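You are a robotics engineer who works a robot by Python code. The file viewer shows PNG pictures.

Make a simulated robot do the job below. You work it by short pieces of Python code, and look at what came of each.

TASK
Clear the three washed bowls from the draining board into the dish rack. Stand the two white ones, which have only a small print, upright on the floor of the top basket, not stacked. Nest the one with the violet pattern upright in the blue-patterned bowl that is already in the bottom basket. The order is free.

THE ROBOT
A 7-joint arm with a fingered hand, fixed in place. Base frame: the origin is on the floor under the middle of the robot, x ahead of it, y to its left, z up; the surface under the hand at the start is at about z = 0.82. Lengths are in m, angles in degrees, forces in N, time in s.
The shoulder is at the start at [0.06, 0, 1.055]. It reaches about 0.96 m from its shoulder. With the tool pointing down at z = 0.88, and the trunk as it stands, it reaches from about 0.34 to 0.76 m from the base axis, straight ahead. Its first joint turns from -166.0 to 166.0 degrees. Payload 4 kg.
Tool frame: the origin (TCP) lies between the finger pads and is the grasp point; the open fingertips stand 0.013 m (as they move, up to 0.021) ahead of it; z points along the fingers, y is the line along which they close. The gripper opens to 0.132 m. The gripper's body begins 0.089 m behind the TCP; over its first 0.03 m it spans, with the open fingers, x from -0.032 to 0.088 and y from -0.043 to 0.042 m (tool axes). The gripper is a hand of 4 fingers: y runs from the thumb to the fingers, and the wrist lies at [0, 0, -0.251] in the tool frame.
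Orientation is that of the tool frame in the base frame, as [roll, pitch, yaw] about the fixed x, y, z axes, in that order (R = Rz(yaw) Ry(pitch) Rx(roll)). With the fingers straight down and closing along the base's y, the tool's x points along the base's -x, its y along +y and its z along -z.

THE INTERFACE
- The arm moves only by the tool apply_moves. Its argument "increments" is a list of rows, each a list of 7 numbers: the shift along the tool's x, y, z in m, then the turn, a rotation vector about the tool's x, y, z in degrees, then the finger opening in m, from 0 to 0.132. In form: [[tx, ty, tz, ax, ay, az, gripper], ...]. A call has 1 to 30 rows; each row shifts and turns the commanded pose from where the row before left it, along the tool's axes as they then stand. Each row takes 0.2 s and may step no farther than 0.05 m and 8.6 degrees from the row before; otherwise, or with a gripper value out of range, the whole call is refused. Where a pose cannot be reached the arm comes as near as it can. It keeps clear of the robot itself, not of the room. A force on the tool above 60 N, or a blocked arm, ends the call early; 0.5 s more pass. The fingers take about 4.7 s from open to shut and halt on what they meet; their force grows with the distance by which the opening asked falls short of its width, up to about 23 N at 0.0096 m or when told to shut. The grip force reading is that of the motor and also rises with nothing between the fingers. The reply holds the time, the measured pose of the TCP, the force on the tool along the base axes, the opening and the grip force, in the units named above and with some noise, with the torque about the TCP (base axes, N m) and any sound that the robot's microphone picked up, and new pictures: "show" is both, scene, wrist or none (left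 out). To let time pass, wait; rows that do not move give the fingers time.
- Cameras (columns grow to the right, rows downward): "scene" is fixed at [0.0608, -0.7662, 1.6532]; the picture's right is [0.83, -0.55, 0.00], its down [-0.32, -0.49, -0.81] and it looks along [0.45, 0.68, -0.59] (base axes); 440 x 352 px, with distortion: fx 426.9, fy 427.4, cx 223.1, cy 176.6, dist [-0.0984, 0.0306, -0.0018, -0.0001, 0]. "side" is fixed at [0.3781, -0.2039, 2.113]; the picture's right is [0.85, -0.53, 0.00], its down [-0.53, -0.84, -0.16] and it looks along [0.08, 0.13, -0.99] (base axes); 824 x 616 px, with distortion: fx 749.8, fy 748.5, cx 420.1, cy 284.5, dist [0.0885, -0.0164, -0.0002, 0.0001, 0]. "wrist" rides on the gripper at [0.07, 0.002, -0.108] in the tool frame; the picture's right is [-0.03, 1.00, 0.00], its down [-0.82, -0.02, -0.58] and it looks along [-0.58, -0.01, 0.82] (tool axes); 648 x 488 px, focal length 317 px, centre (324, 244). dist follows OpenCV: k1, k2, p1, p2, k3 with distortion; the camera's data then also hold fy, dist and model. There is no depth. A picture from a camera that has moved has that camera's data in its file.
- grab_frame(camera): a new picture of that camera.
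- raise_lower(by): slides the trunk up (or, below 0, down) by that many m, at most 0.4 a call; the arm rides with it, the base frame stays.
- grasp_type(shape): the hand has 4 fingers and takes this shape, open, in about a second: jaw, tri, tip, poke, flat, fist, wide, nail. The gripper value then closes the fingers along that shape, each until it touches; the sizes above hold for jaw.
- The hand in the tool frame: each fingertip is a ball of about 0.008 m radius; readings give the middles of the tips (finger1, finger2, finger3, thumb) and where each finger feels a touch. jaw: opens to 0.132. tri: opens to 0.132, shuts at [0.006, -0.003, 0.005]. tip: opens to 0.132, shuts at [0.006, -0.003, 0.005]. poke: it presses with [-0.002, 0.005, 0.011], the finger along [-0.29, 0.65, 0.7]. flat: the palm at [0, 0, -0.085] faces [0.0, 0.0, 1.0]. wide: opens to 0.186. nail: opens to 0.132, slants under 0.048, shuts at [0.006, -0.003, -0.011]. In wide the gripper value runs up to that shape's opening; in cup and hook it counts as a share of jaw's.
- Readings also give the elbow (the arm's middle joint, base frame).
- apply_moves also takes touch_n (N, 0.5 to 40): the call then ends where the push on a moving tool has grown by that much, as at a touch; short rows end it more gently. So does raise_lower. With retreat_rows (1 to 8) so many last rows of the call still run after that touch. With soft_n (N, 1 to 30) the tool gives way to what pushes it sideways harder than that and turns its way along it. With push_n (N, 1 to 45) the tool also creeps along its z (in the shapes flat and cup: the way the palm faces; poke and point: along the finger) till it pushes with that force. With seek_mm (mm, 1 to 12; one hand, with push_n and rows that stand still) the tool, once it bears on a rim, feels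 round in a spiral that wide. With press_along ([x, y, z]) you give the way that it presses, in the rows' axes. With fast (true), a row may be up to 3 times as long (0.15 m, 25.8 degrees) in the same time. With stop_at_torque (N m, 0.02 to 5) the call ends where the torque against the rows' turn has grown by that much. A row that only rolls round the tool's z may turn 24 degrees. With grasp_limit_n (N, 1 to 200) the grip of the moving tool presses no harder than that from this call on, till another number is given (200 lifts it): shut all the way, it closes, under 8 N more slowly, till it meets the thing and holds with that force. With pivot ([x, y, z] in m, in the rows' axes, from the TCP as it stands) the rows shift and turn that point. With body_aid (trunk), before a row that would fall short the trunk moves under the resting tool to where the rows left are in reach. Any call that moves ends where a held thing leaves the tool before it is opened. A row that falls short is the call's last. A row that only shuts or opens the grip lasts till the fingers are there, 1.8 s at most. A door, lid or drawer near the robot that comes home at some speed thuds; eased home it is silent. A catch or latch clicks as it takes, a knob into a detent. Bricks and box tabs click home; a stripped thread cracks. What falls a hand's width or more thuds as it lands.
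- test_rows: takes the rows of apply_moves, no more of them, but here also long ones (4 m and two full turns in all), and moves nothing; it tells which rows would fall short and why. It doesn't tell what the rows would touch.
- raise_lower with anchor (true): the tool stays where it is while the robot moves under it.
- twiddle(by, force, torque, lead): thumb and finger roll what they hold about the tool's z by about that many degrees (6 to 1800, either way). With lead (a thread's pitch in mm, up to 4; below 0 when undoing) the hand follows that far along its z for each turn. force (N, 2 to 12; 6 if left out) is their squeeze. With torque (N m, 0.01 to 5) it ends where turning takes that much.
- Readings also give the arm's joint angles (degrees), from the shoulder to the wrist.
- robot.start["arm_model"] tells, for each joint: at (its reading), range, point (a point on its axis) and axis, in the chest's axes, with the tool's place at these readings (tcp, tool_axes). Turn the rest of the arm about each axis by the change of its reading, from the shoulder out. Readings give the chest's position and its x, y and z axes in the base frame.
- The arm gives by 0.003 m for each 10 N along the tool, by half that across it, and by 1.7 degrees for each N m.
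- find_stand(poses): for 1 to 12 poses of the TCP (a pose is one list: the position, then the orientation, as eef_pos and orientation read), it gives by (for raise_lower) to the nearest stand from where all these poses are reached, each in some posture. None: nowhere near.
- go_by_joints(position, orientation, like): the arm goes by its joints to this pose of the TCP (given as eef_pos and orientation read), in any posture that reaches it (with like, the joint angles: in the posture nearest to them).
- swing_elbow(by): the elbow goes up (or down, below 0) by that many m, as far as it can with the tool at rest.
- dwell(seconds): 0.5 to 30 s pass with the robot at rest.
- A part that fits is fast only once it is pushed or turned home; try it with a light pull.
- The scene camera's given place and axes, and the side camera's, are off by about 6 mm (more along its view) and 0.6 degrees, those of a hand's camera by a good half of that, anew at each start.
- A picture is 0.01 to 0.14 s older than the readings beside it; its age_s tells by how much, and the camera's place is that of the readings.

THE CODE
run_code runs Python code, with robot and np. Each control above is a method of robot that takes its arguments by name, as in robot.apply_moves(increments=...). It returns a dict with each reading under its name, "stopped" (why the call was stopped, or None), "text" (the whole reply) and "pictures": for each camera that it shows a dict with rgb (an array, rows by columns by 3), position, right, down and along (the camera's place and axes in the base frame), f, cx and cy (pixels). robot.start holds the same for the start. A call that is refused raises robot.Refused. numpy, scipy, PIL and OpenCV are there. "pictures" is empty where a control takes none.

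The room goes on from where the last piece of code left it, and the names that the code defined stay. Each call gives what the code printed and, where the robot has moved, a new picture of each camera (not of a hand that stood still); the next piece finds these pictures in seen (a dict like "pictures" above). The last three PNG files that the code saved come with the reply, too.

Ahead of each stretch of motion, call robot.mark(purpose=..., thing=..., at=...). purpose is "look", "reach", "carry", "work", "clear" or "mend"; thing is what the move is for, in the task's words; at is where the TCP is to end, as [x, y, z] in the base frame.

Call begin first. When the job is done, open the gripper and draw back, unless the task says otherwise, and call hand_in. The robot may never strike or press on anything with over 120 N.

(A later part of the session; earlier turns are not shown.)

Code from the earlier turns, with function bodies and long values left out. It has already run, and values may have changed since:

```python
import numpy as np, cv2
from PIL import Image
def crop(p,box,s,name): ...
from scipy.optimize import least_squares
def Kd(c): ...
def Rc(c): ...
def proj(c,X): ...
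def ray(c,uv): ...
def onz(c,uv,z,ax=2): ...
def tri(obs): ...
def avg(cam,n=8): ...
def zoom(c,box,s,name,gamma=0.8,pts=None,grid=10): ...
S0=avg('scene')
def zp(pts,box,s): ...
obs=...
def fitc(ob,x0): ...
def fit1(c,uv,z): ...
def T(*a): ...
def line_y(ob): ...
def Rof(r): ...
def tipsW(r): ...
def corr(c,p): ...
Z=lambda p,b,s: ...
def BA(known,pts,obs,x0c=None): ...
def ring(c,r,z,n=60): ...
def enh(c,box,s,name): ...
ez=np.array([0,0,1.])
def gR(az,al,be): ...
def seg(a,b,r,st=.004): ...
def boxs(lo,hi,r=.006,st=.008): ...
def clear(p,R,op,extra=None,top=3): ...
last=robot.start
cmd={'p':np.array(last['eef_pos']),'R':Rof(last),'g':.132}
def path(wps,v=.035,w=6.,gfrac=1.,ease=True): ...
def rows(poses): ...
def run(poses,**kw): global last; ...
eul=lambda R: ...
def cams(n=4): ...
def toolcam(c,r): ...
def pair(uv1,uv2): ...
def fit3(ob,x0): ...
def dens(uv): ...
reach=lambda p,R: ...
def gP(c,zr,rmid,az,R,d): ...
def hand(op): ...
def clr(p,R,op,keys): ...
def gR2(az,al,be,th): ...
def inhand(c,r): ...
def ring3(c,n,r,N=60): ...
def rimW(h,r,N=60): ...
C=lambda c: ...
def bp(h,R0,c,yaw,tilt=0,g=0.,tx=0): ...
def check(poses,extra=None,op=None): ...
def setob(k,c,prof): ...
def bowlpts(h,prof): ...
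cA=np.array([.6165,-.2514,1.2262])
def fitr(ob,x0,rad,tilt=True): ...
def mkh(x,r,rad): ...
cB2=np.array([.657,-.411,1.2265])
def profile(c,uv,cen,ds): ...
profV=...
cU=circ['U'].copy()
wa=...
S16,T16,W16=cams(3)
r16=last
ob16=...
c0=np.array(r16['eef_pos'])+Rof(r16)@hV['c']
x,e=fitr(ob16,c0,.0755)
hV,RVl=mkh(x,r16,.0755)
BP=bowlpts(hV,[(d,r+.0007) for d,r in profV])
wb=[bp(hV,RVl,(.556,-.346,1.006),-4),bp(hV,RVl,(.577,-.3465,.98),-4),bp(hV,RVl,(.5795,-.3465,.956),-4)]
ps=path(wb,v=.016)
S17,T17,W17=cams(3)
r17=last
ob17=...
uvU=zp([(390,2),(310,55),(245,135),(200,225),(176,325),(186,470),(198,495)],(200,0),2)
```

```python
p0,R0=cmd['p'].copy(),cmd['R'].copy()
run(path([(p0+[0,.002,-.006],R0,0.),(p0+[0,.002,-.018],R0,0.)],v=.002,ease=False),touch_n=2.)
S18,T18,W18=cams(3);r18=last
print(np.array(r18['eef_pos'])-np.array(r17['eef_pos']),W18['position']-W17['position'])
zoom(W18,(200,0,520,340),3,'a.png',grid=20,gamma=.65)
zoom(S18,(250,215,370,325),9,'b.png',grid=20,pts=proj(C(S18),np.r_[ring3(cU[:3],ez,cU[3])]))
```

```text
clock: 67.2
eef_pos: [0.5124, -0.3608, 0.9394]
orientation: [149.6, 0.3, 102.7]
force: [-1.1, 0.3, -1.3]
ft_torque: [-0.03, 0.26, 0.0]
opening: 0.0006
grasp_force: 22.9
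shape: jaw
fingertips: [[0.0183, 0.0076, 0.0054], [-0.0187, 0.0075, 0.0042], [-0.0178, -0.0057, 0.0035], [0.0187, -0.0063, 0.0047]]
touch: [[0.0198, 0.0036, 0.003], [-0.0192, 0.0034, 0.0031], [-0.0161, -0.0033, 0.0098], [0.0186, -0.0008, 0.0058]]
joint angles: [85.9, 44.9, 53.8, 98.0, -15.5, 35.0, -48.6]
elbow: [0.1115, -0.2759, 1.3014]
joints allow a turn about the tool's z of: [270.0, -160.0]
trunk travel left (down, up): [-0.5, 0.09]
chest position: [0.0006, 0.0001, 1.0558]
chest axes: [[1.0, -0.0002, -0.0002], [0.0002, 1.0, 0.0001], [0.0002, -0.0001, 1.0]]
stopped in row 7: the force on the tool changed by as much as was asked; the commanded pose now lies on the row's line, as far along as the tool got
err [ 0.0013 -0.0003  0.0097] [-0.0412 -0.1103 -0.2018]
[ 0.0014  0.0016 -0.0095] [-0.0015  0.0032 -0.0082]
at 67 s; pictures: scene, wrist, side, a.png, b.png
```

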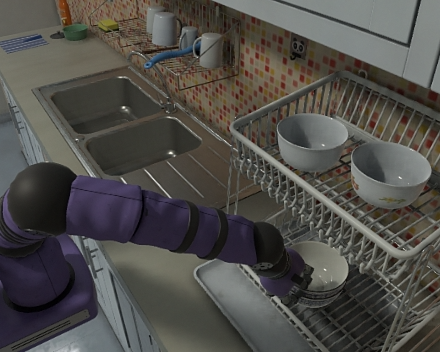

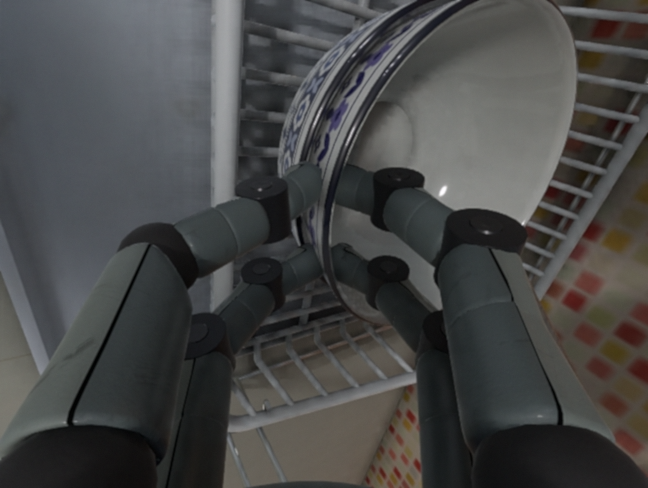

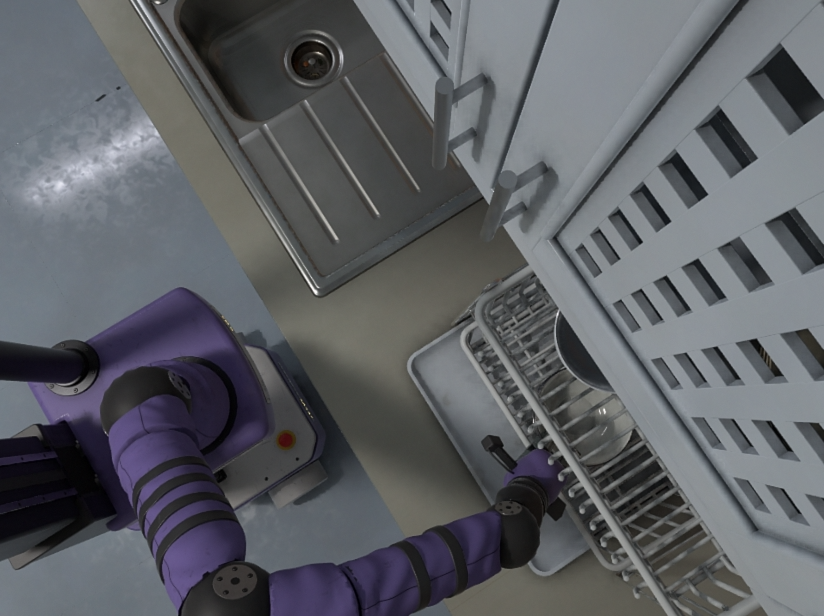

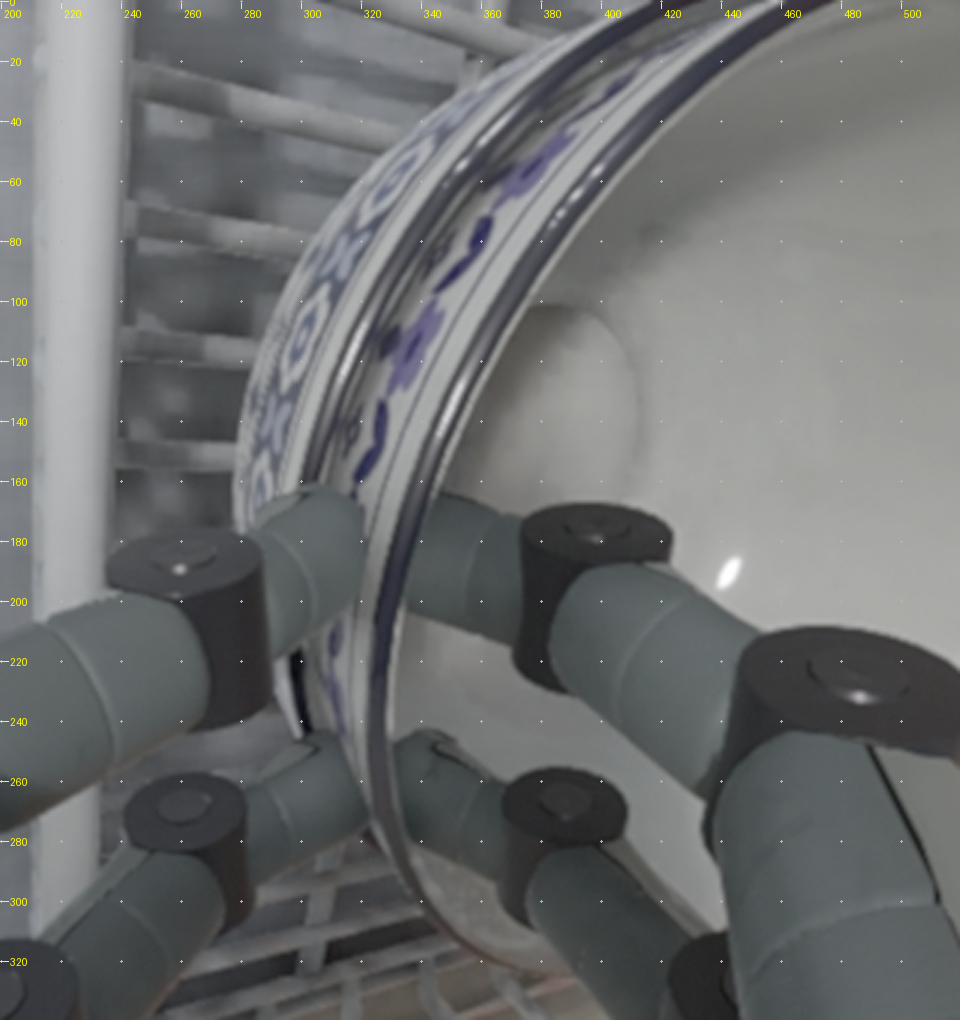

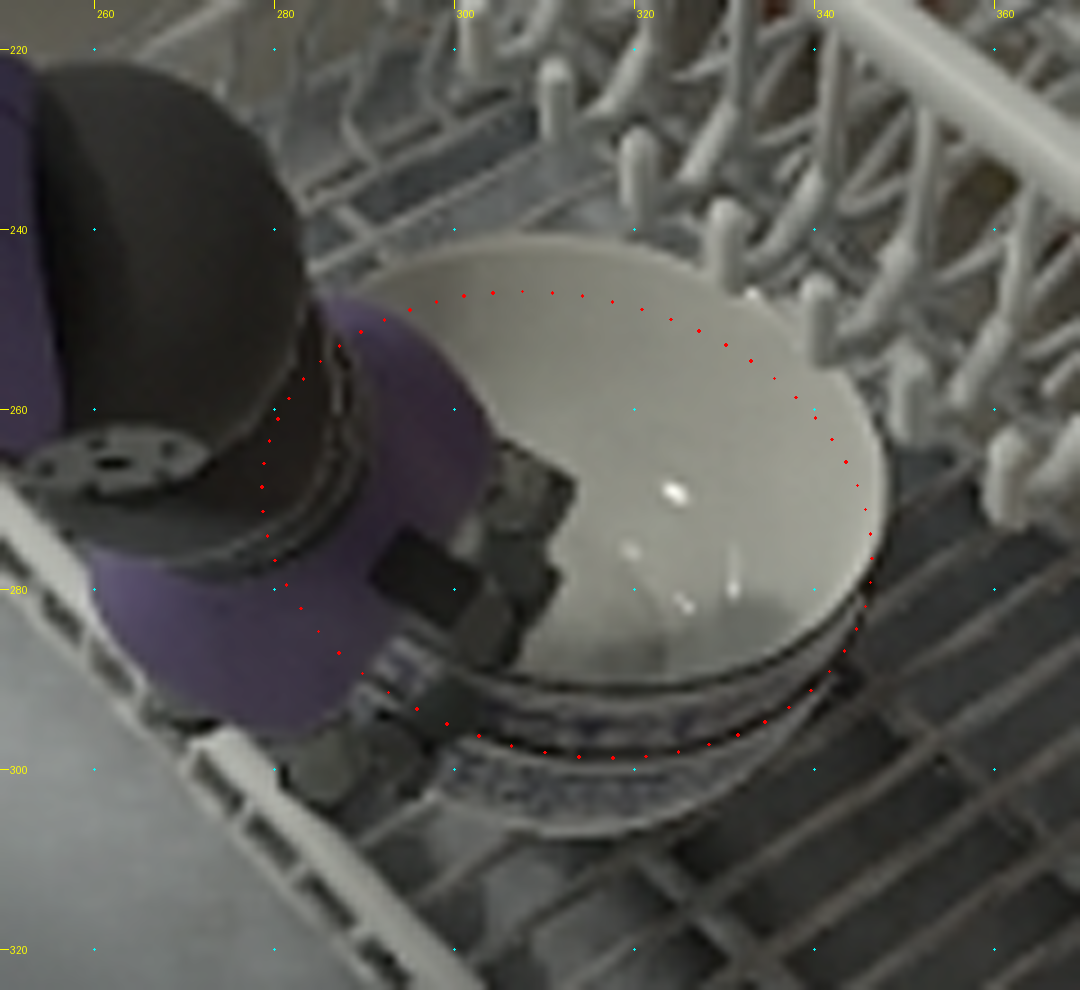

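```python
p0,R0=cmd['p'].copy(),cmd['R'].copy()
robot.mark(purpose='clear',thing='bowl with the violet pattern',at=[.37,-.33,1.04])
run([(p0,R0,.026)])
S19,T19,W19=cams(3);r19=last
zoom(W19,(200,0,620,340),3,'a.png',grid=20,gamma=.65)
zoom(S19,(250,215,370,325),9,'b.png',grid=20,pts=proj(C(S19),np.r_[ring3(cU[:3],ez,cU[3]),ring3(cU[:3]+[0,0,.017],ez,.0755)]))
```

```text
clock: 68.5
eef_pos: [0.5122, -0.361, 0.9395]
orientation: [149.7, 0.3, 102.8]
force: [0.2, -0.2, -0.1]
mean force: [-0.6, -0.23, 0.12]
ft_torque: [0.04, -0.01, -0.01]
opening: 0.028
grasp_force: 0.0
shape: jaw
fingertips: [[0.0177, 0.0225, 0.0062], [-0.0168, 0.0213, 0.0053], [-0.0177, -0.0212, 0.0053], [0.0185, -0.0218, 0.005]]
joint angles: [85.8, 44.9, 53.6, 97.8, -15.5, 35.2, -48.6]
elbow: [0.1115, -0.2759, 1.3014]
joints allow a turn about the tool's z of: [270.0, -160.0]
trunk travel left (down, up): [-0.5, 0.09]
chest position: [0.0006, 0.0001, 1.0558]
chest axes: [[1.0, -0.0001, -0.0001], [0.0001, 1.0, 0.0001], [0.0001, -0.0001, 1.0]]
err [-0.0002 -0.0002  0.0001] [-0.0221  0.0975  0.0995]
at 69 s; pictures: scene, wrist, side, a.png, b.png
```

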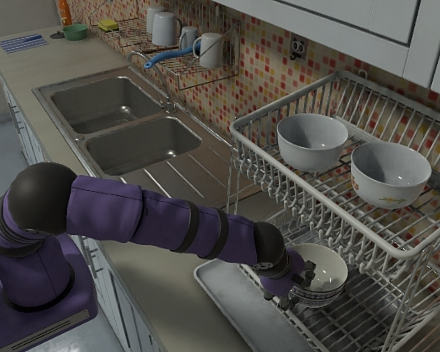

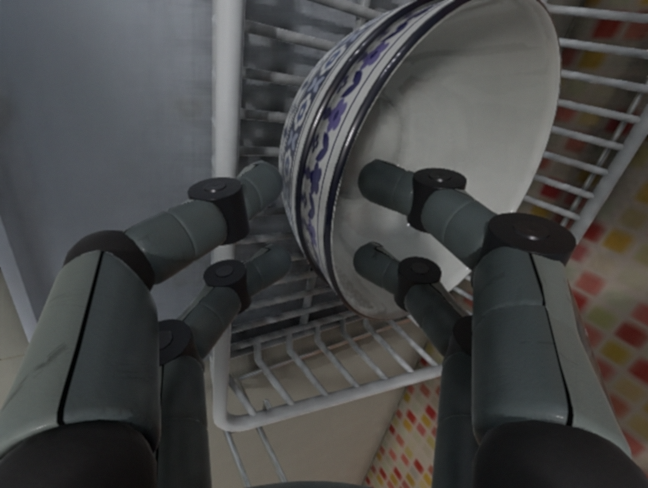

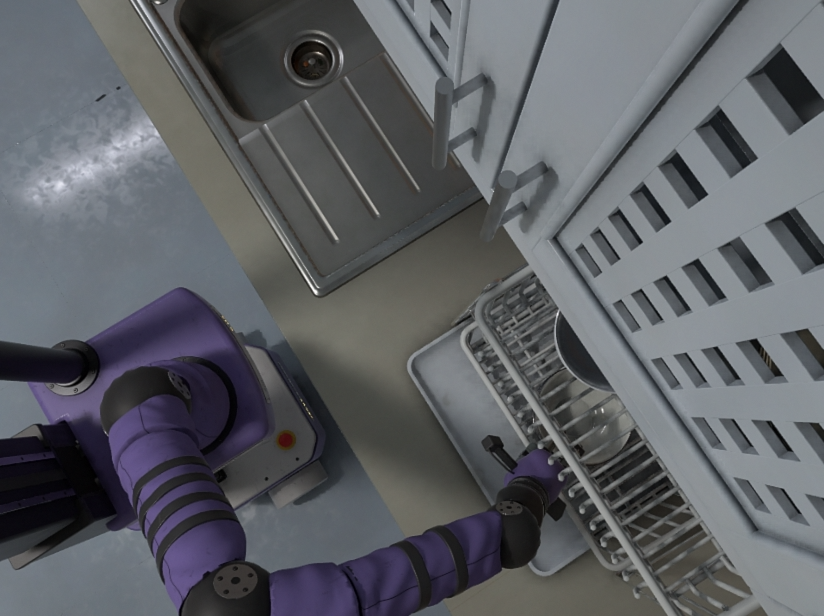

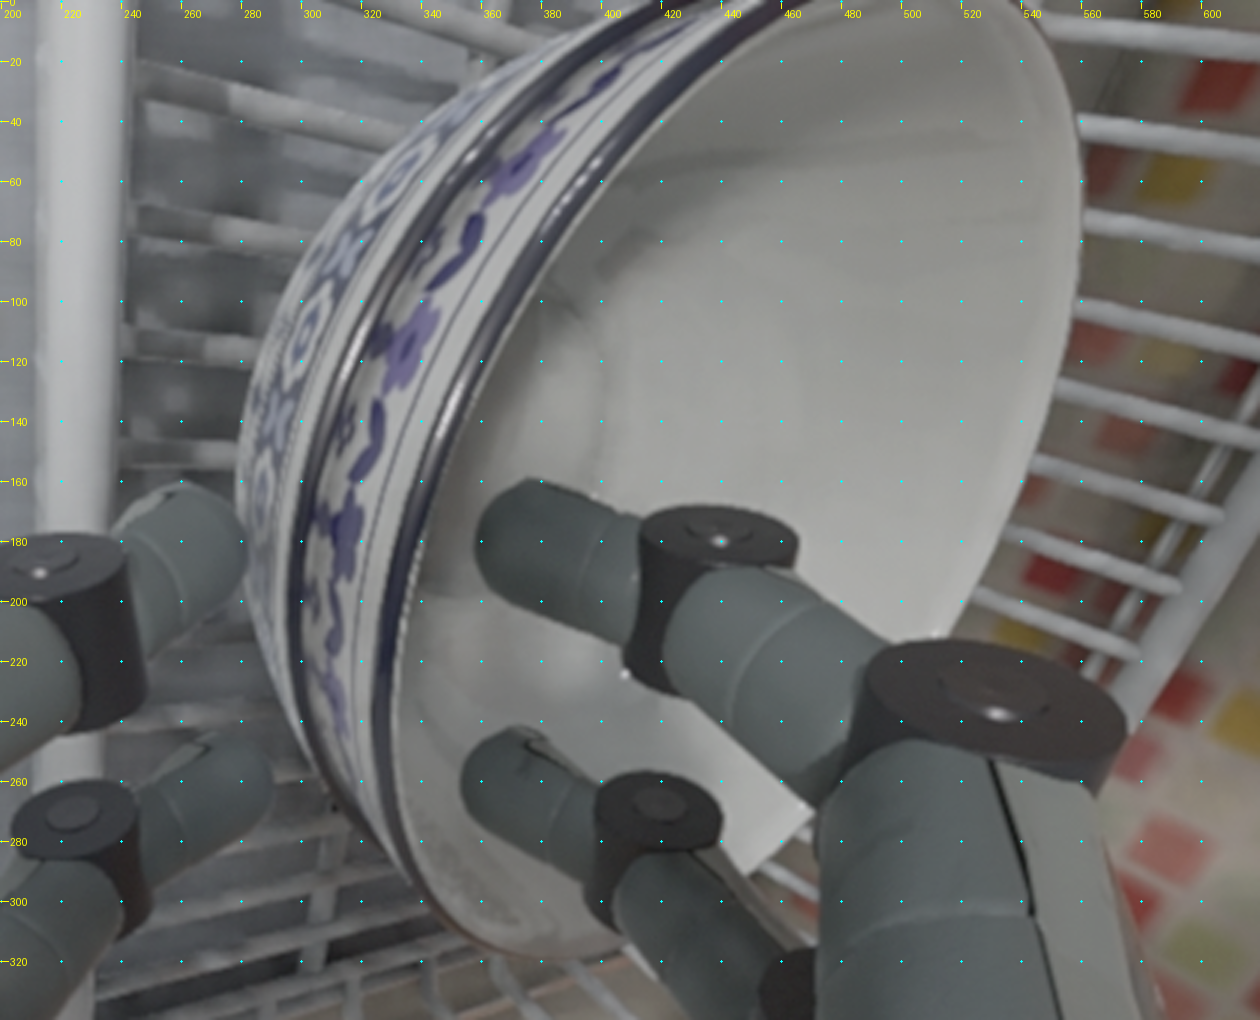

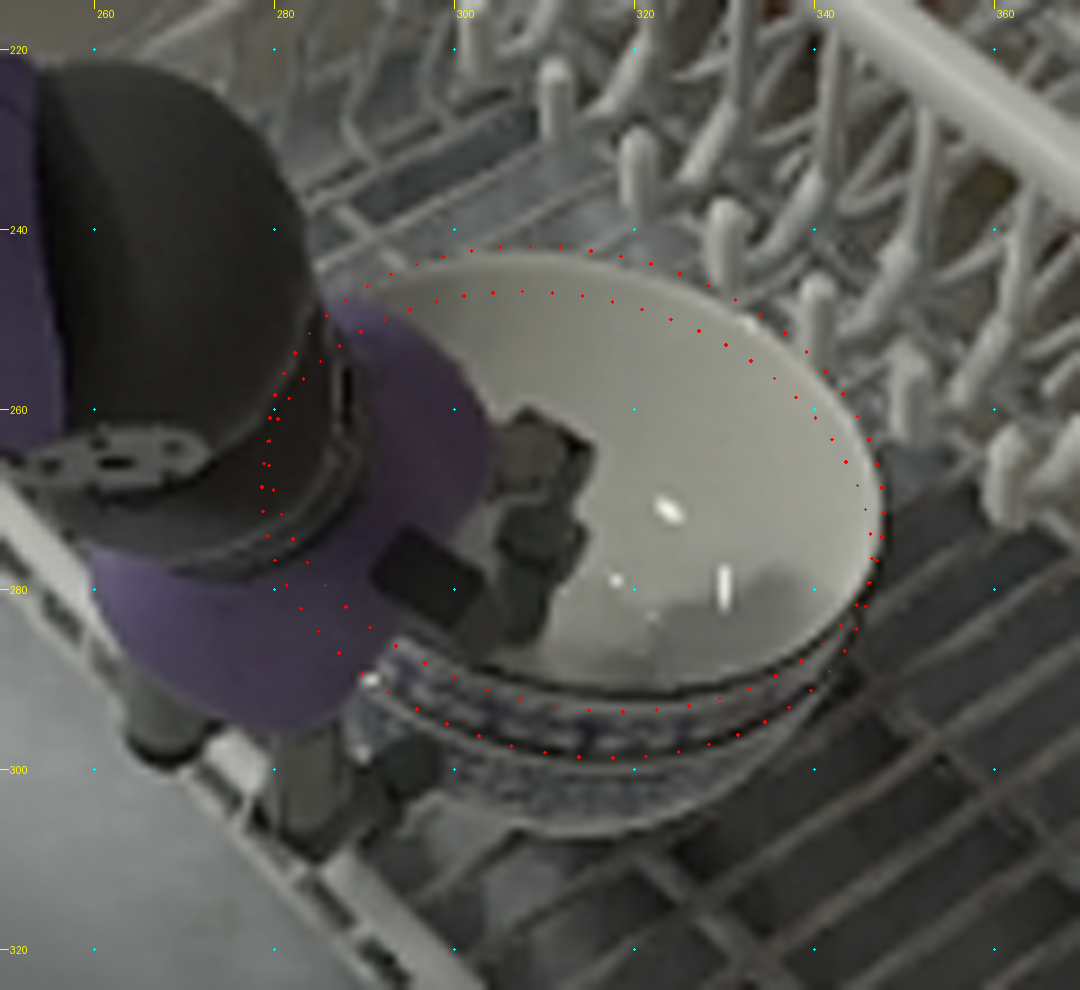

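```python
ob19=[(C(W19),zp([(740,2),(630,100),(530,225),(445,380),(392,550),(371,700),(385,820),(440,915),(540,960),(610,952),(790,838),(965,605),(1040,420),(1082,230),(1072,100),(1025,3)],(200,0),3)),
(C(S19),zp([(385,288),(450,260),(530,251),(640,268),(750,318),(840,400),(885,505),(868,590),(805,655),(720,688),(630,697),(520,675)],(250,215),9))]
for o in(ob19[:1],ob19[1:],ob19):
    x,e=fitr(o,[.58,-.347,.94],.0755);print(x,e,np.degrees(np.hypot(x[3],x[4])))
setob('V',[.581,-.346,.944],profV)
wc=[(p0+[-.008,-.002,.028],R0,.03),(p0+[-.05,0,.055],R0,.04),(np.array([.37,-.33,1.04]),R0,.075)]
check(path(wc,v=.025))
```

```text
[ 0.5799 -0.3423  0.9418  0.0488  0.0277] 0.49399033587932584 3.2143428554018922
[ 0.6025 -0.3335  0.912   0.0567 -0.0248] 0.1202856907858662 3.542435296739299
[ 0.5799 -0.3425  0.9416  0.0479  0.0262] 1.3984241160275706 3.1288229573925013
0 [ 0.5113 -0.3616  0.948 ] 0.519 [(0.008, 'fing', 'V'), (0.009, 'fing', 'U'), (0.033, 'wrist', 'hooks')]
1 [ 0.5059 -0.3628  0.9645] 0.52 [(0.013, 'fing', 'V'), (0.025, 'fing', 'U'), (0.03, 'wrist', 'hooks')]
2 [ 0.4901 -0.3624  0.9801] 0.515 [(0.033, 'fing', 'V'), (0.036, 'wrist', 'hooks'), (0.037, 'palm', 'hooks')]
3 [ 0.4699 -0.3613  0.9904] 0.505 [(0.038, 'palm', 'hooks'), (0.048, 'wrist', 'hooks'), (0.049, 'fing', 'V')]
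4 [ 0.4501 -0.3594  1.0013] 0.496 [(0.046, 'palm', 'hooks'), (0.055, 'fing', 'hooks'), (0.062, 'wrist', 'hooks')]
5 [ 0.4306 -0.3551  1.0119] 0.486 [(0.058, 'fing', 'hooks'), (0.058, 'palm', 'hooks'), (0.078, 'wrist', 'hooks')]
6 [ 0.4112 -0.3487  1.0217] 0.475 [(0.06, 'fing', 'hooks'), (0.071, 'palm', 'hooks'), (0.096, 'wrist', 'hooks')]
7 [ 0.392  -0.3407  1.0307] 0.464 [(0.065, 'fing', 'hooks'), (0.087, 'palm', 'hooks'), (0.115, 'wrist', 'hooks')]
8 [ 0.3773 -0.3337  1.037 ] 0.454 [(0.072, 'fing', 'hooks'), (0.1, 'palm', 'hooks'), (0.12, 'fing', 'toprail')]
9 [ 0.37 -0.33  1.04] 0.45 [(0.076, 'fing', 'hooks'), (0.107, 'palm', 'hooks'), (0.122, 'fing', 'toprail')]
every row is in reach
fingertips at the last pose, as now bent (base frame): [[0.386, -0.307, 1.047], [0.393, -0.343, 1.046], [0.358, -0.351, 1.025], [0.35, -0.316, 1.025]]
at 69 s; pictures: scene, wrist, side
```

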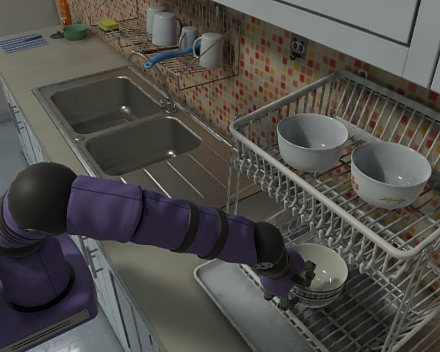

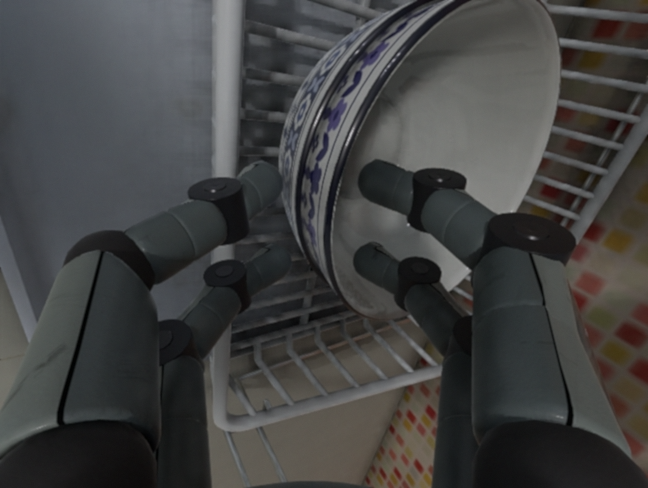

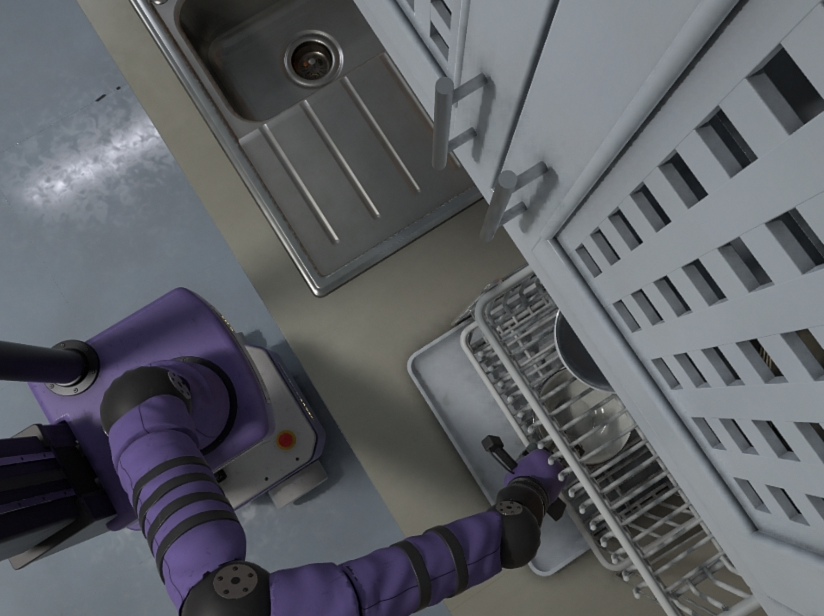

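```python
wc[-1]=(np.array([.36,-.33,1.04]),R0,.10)
robot.mark(purpose='clear',thing='bowl with the violet pattern',at=[.36,-.33,1.04])
run(path(wc,v=.024))
S20,T20,W20=cams(4)
zoom(S20,(180,55,440,330),4,'a.png',grid=0,pts=proj(C(S20),np.r_[ring3(cA,ez,.0705),ring3(cB2,ez,.0705),ring3(cU[:3]+[0,0,.019],ez,.0755)]))
d=np.abs(S20['rgb'].astype(float)-S0['rgb']).max(2);Image.fromarray(cv2.resize(np.clip(d*3,0,255).astype(np.uint8),None,fx=2,fy=2)).save('b.png')
```

```text
clock: 71.0
eef_pos: [0.359, -0.3294, 1.0401]
orientation: [149.7, 0.3, 102.7]
force: [0.0, 0.1, 0.3]
ft_torque: [-0.01, 0.0, 0.02]
opening: 0.0911
grasp_force: 0.0
shape: jaw
fingertips: [[0.0184, 0.0564, 0.005], [-0.0179, 0.0556, 0.0049], [-0.0174, -0.0555, 0.0055], [0.0181, -0.0565, 0.0047]]
joint angles: [124.5, 28.2, 77.7, 113.9, -0.8, 45.3, -64.3]
elbow: [-0.0128, -0.1711, 1.3786]
joints allow a turn about the tool's z of: [270.0, -160.0]
trunk travel left (down, up): [-0.5, 0.09]
chest position: [0.0006, 0.0, 1.0558]
chest axes: [[1.0, -0.0001, -0.0002], [0.0001, 1.0, 0.0002], [0.0002, -0.0002, 1.0]]
err [-0.001   0.0006  0.0001] [-0.022   0.0976 -0.0005]
at 71 s; pictures: scene, wrist, side, a.png, b.png
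```

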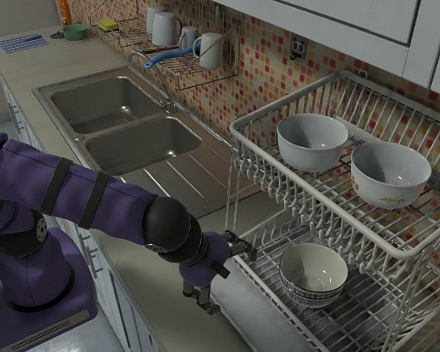

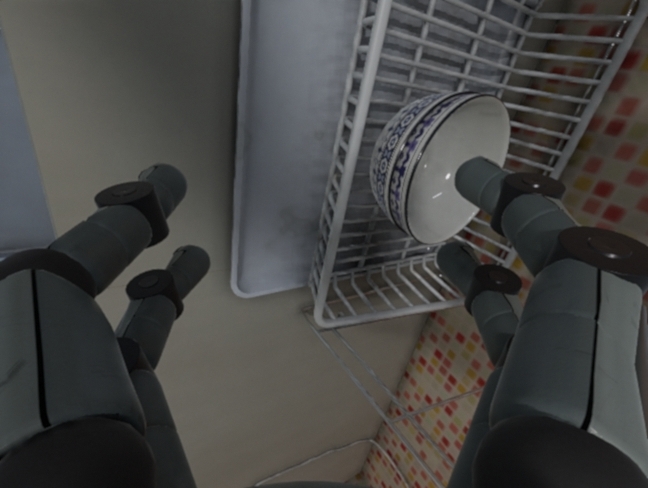

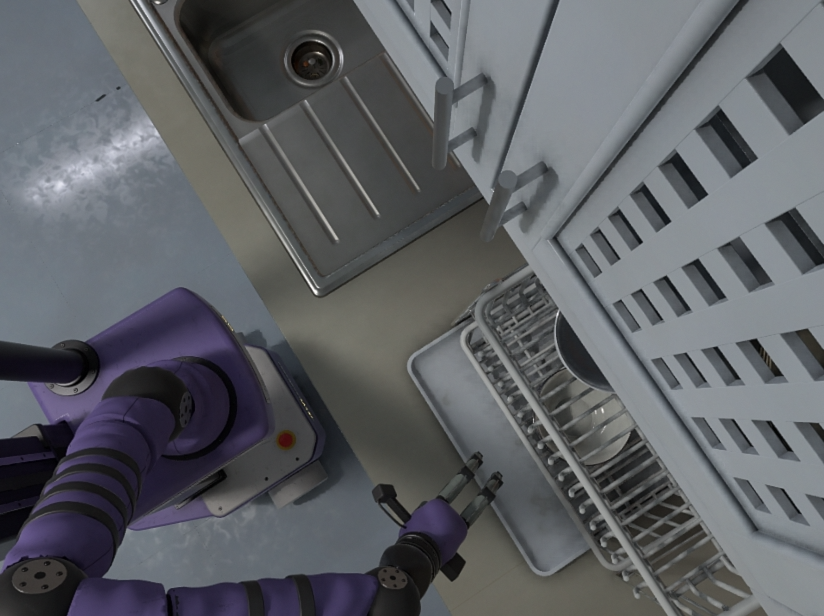

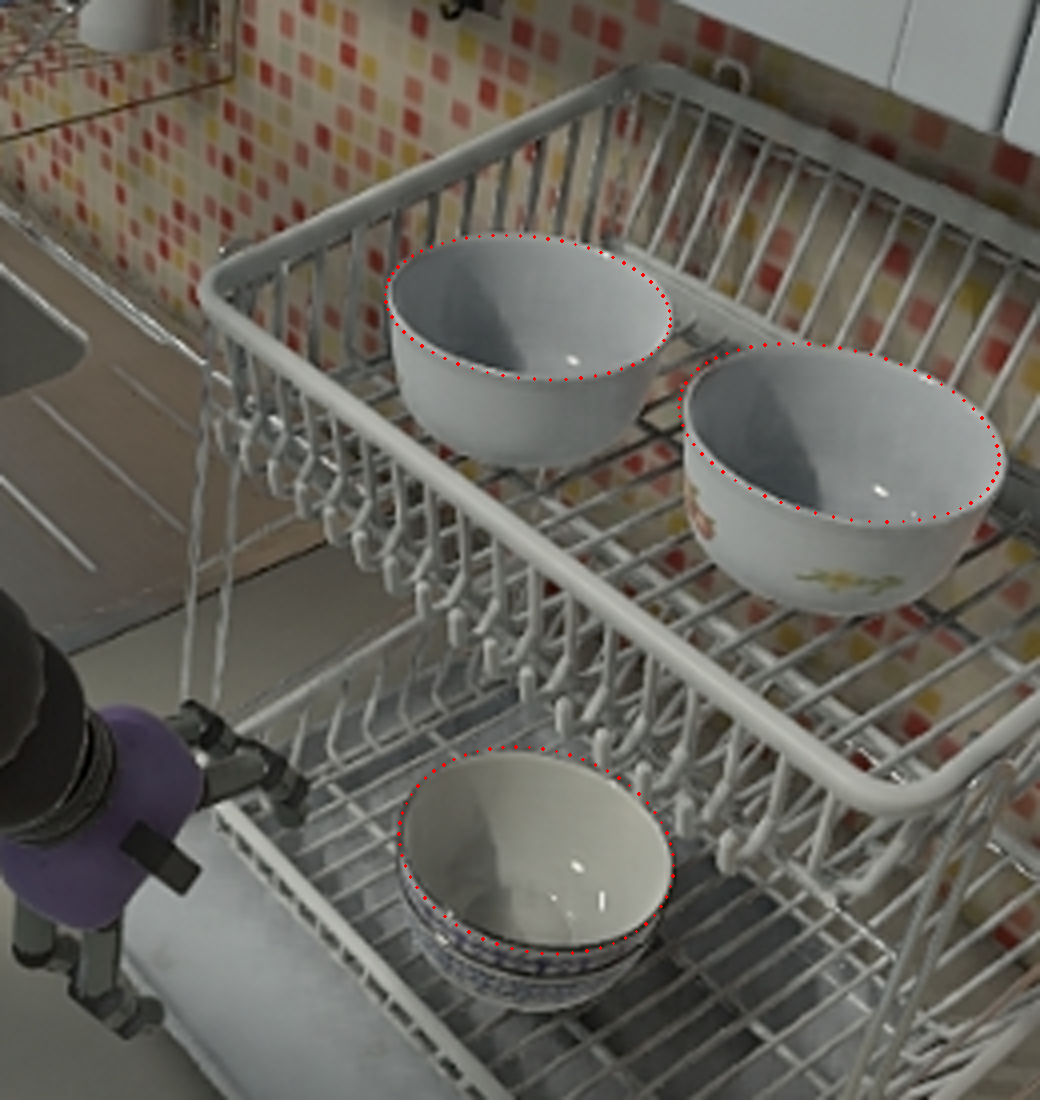

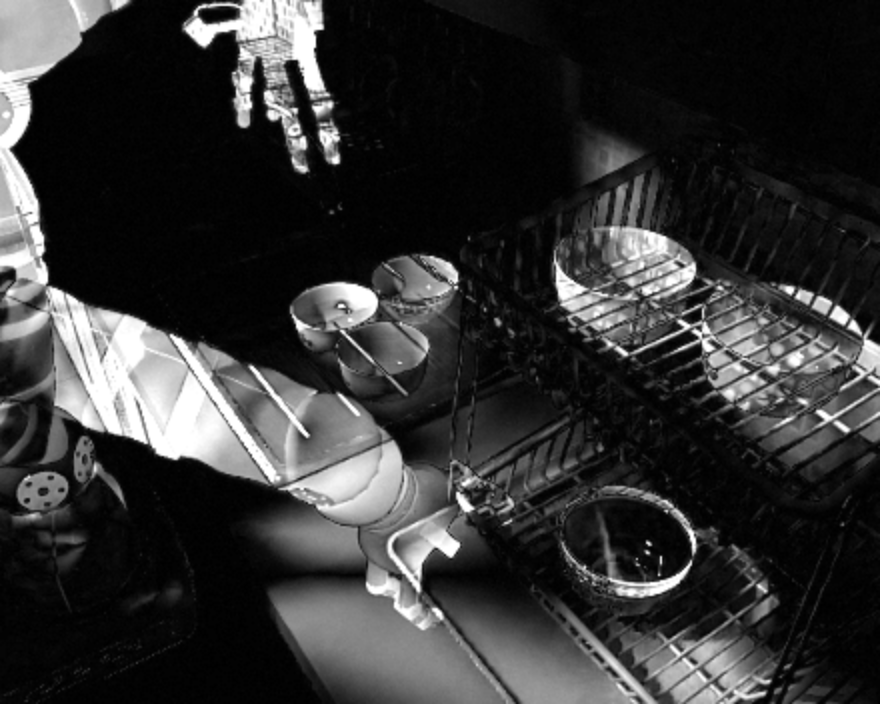

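Request:
hand_in()

```text
Handed in.
```

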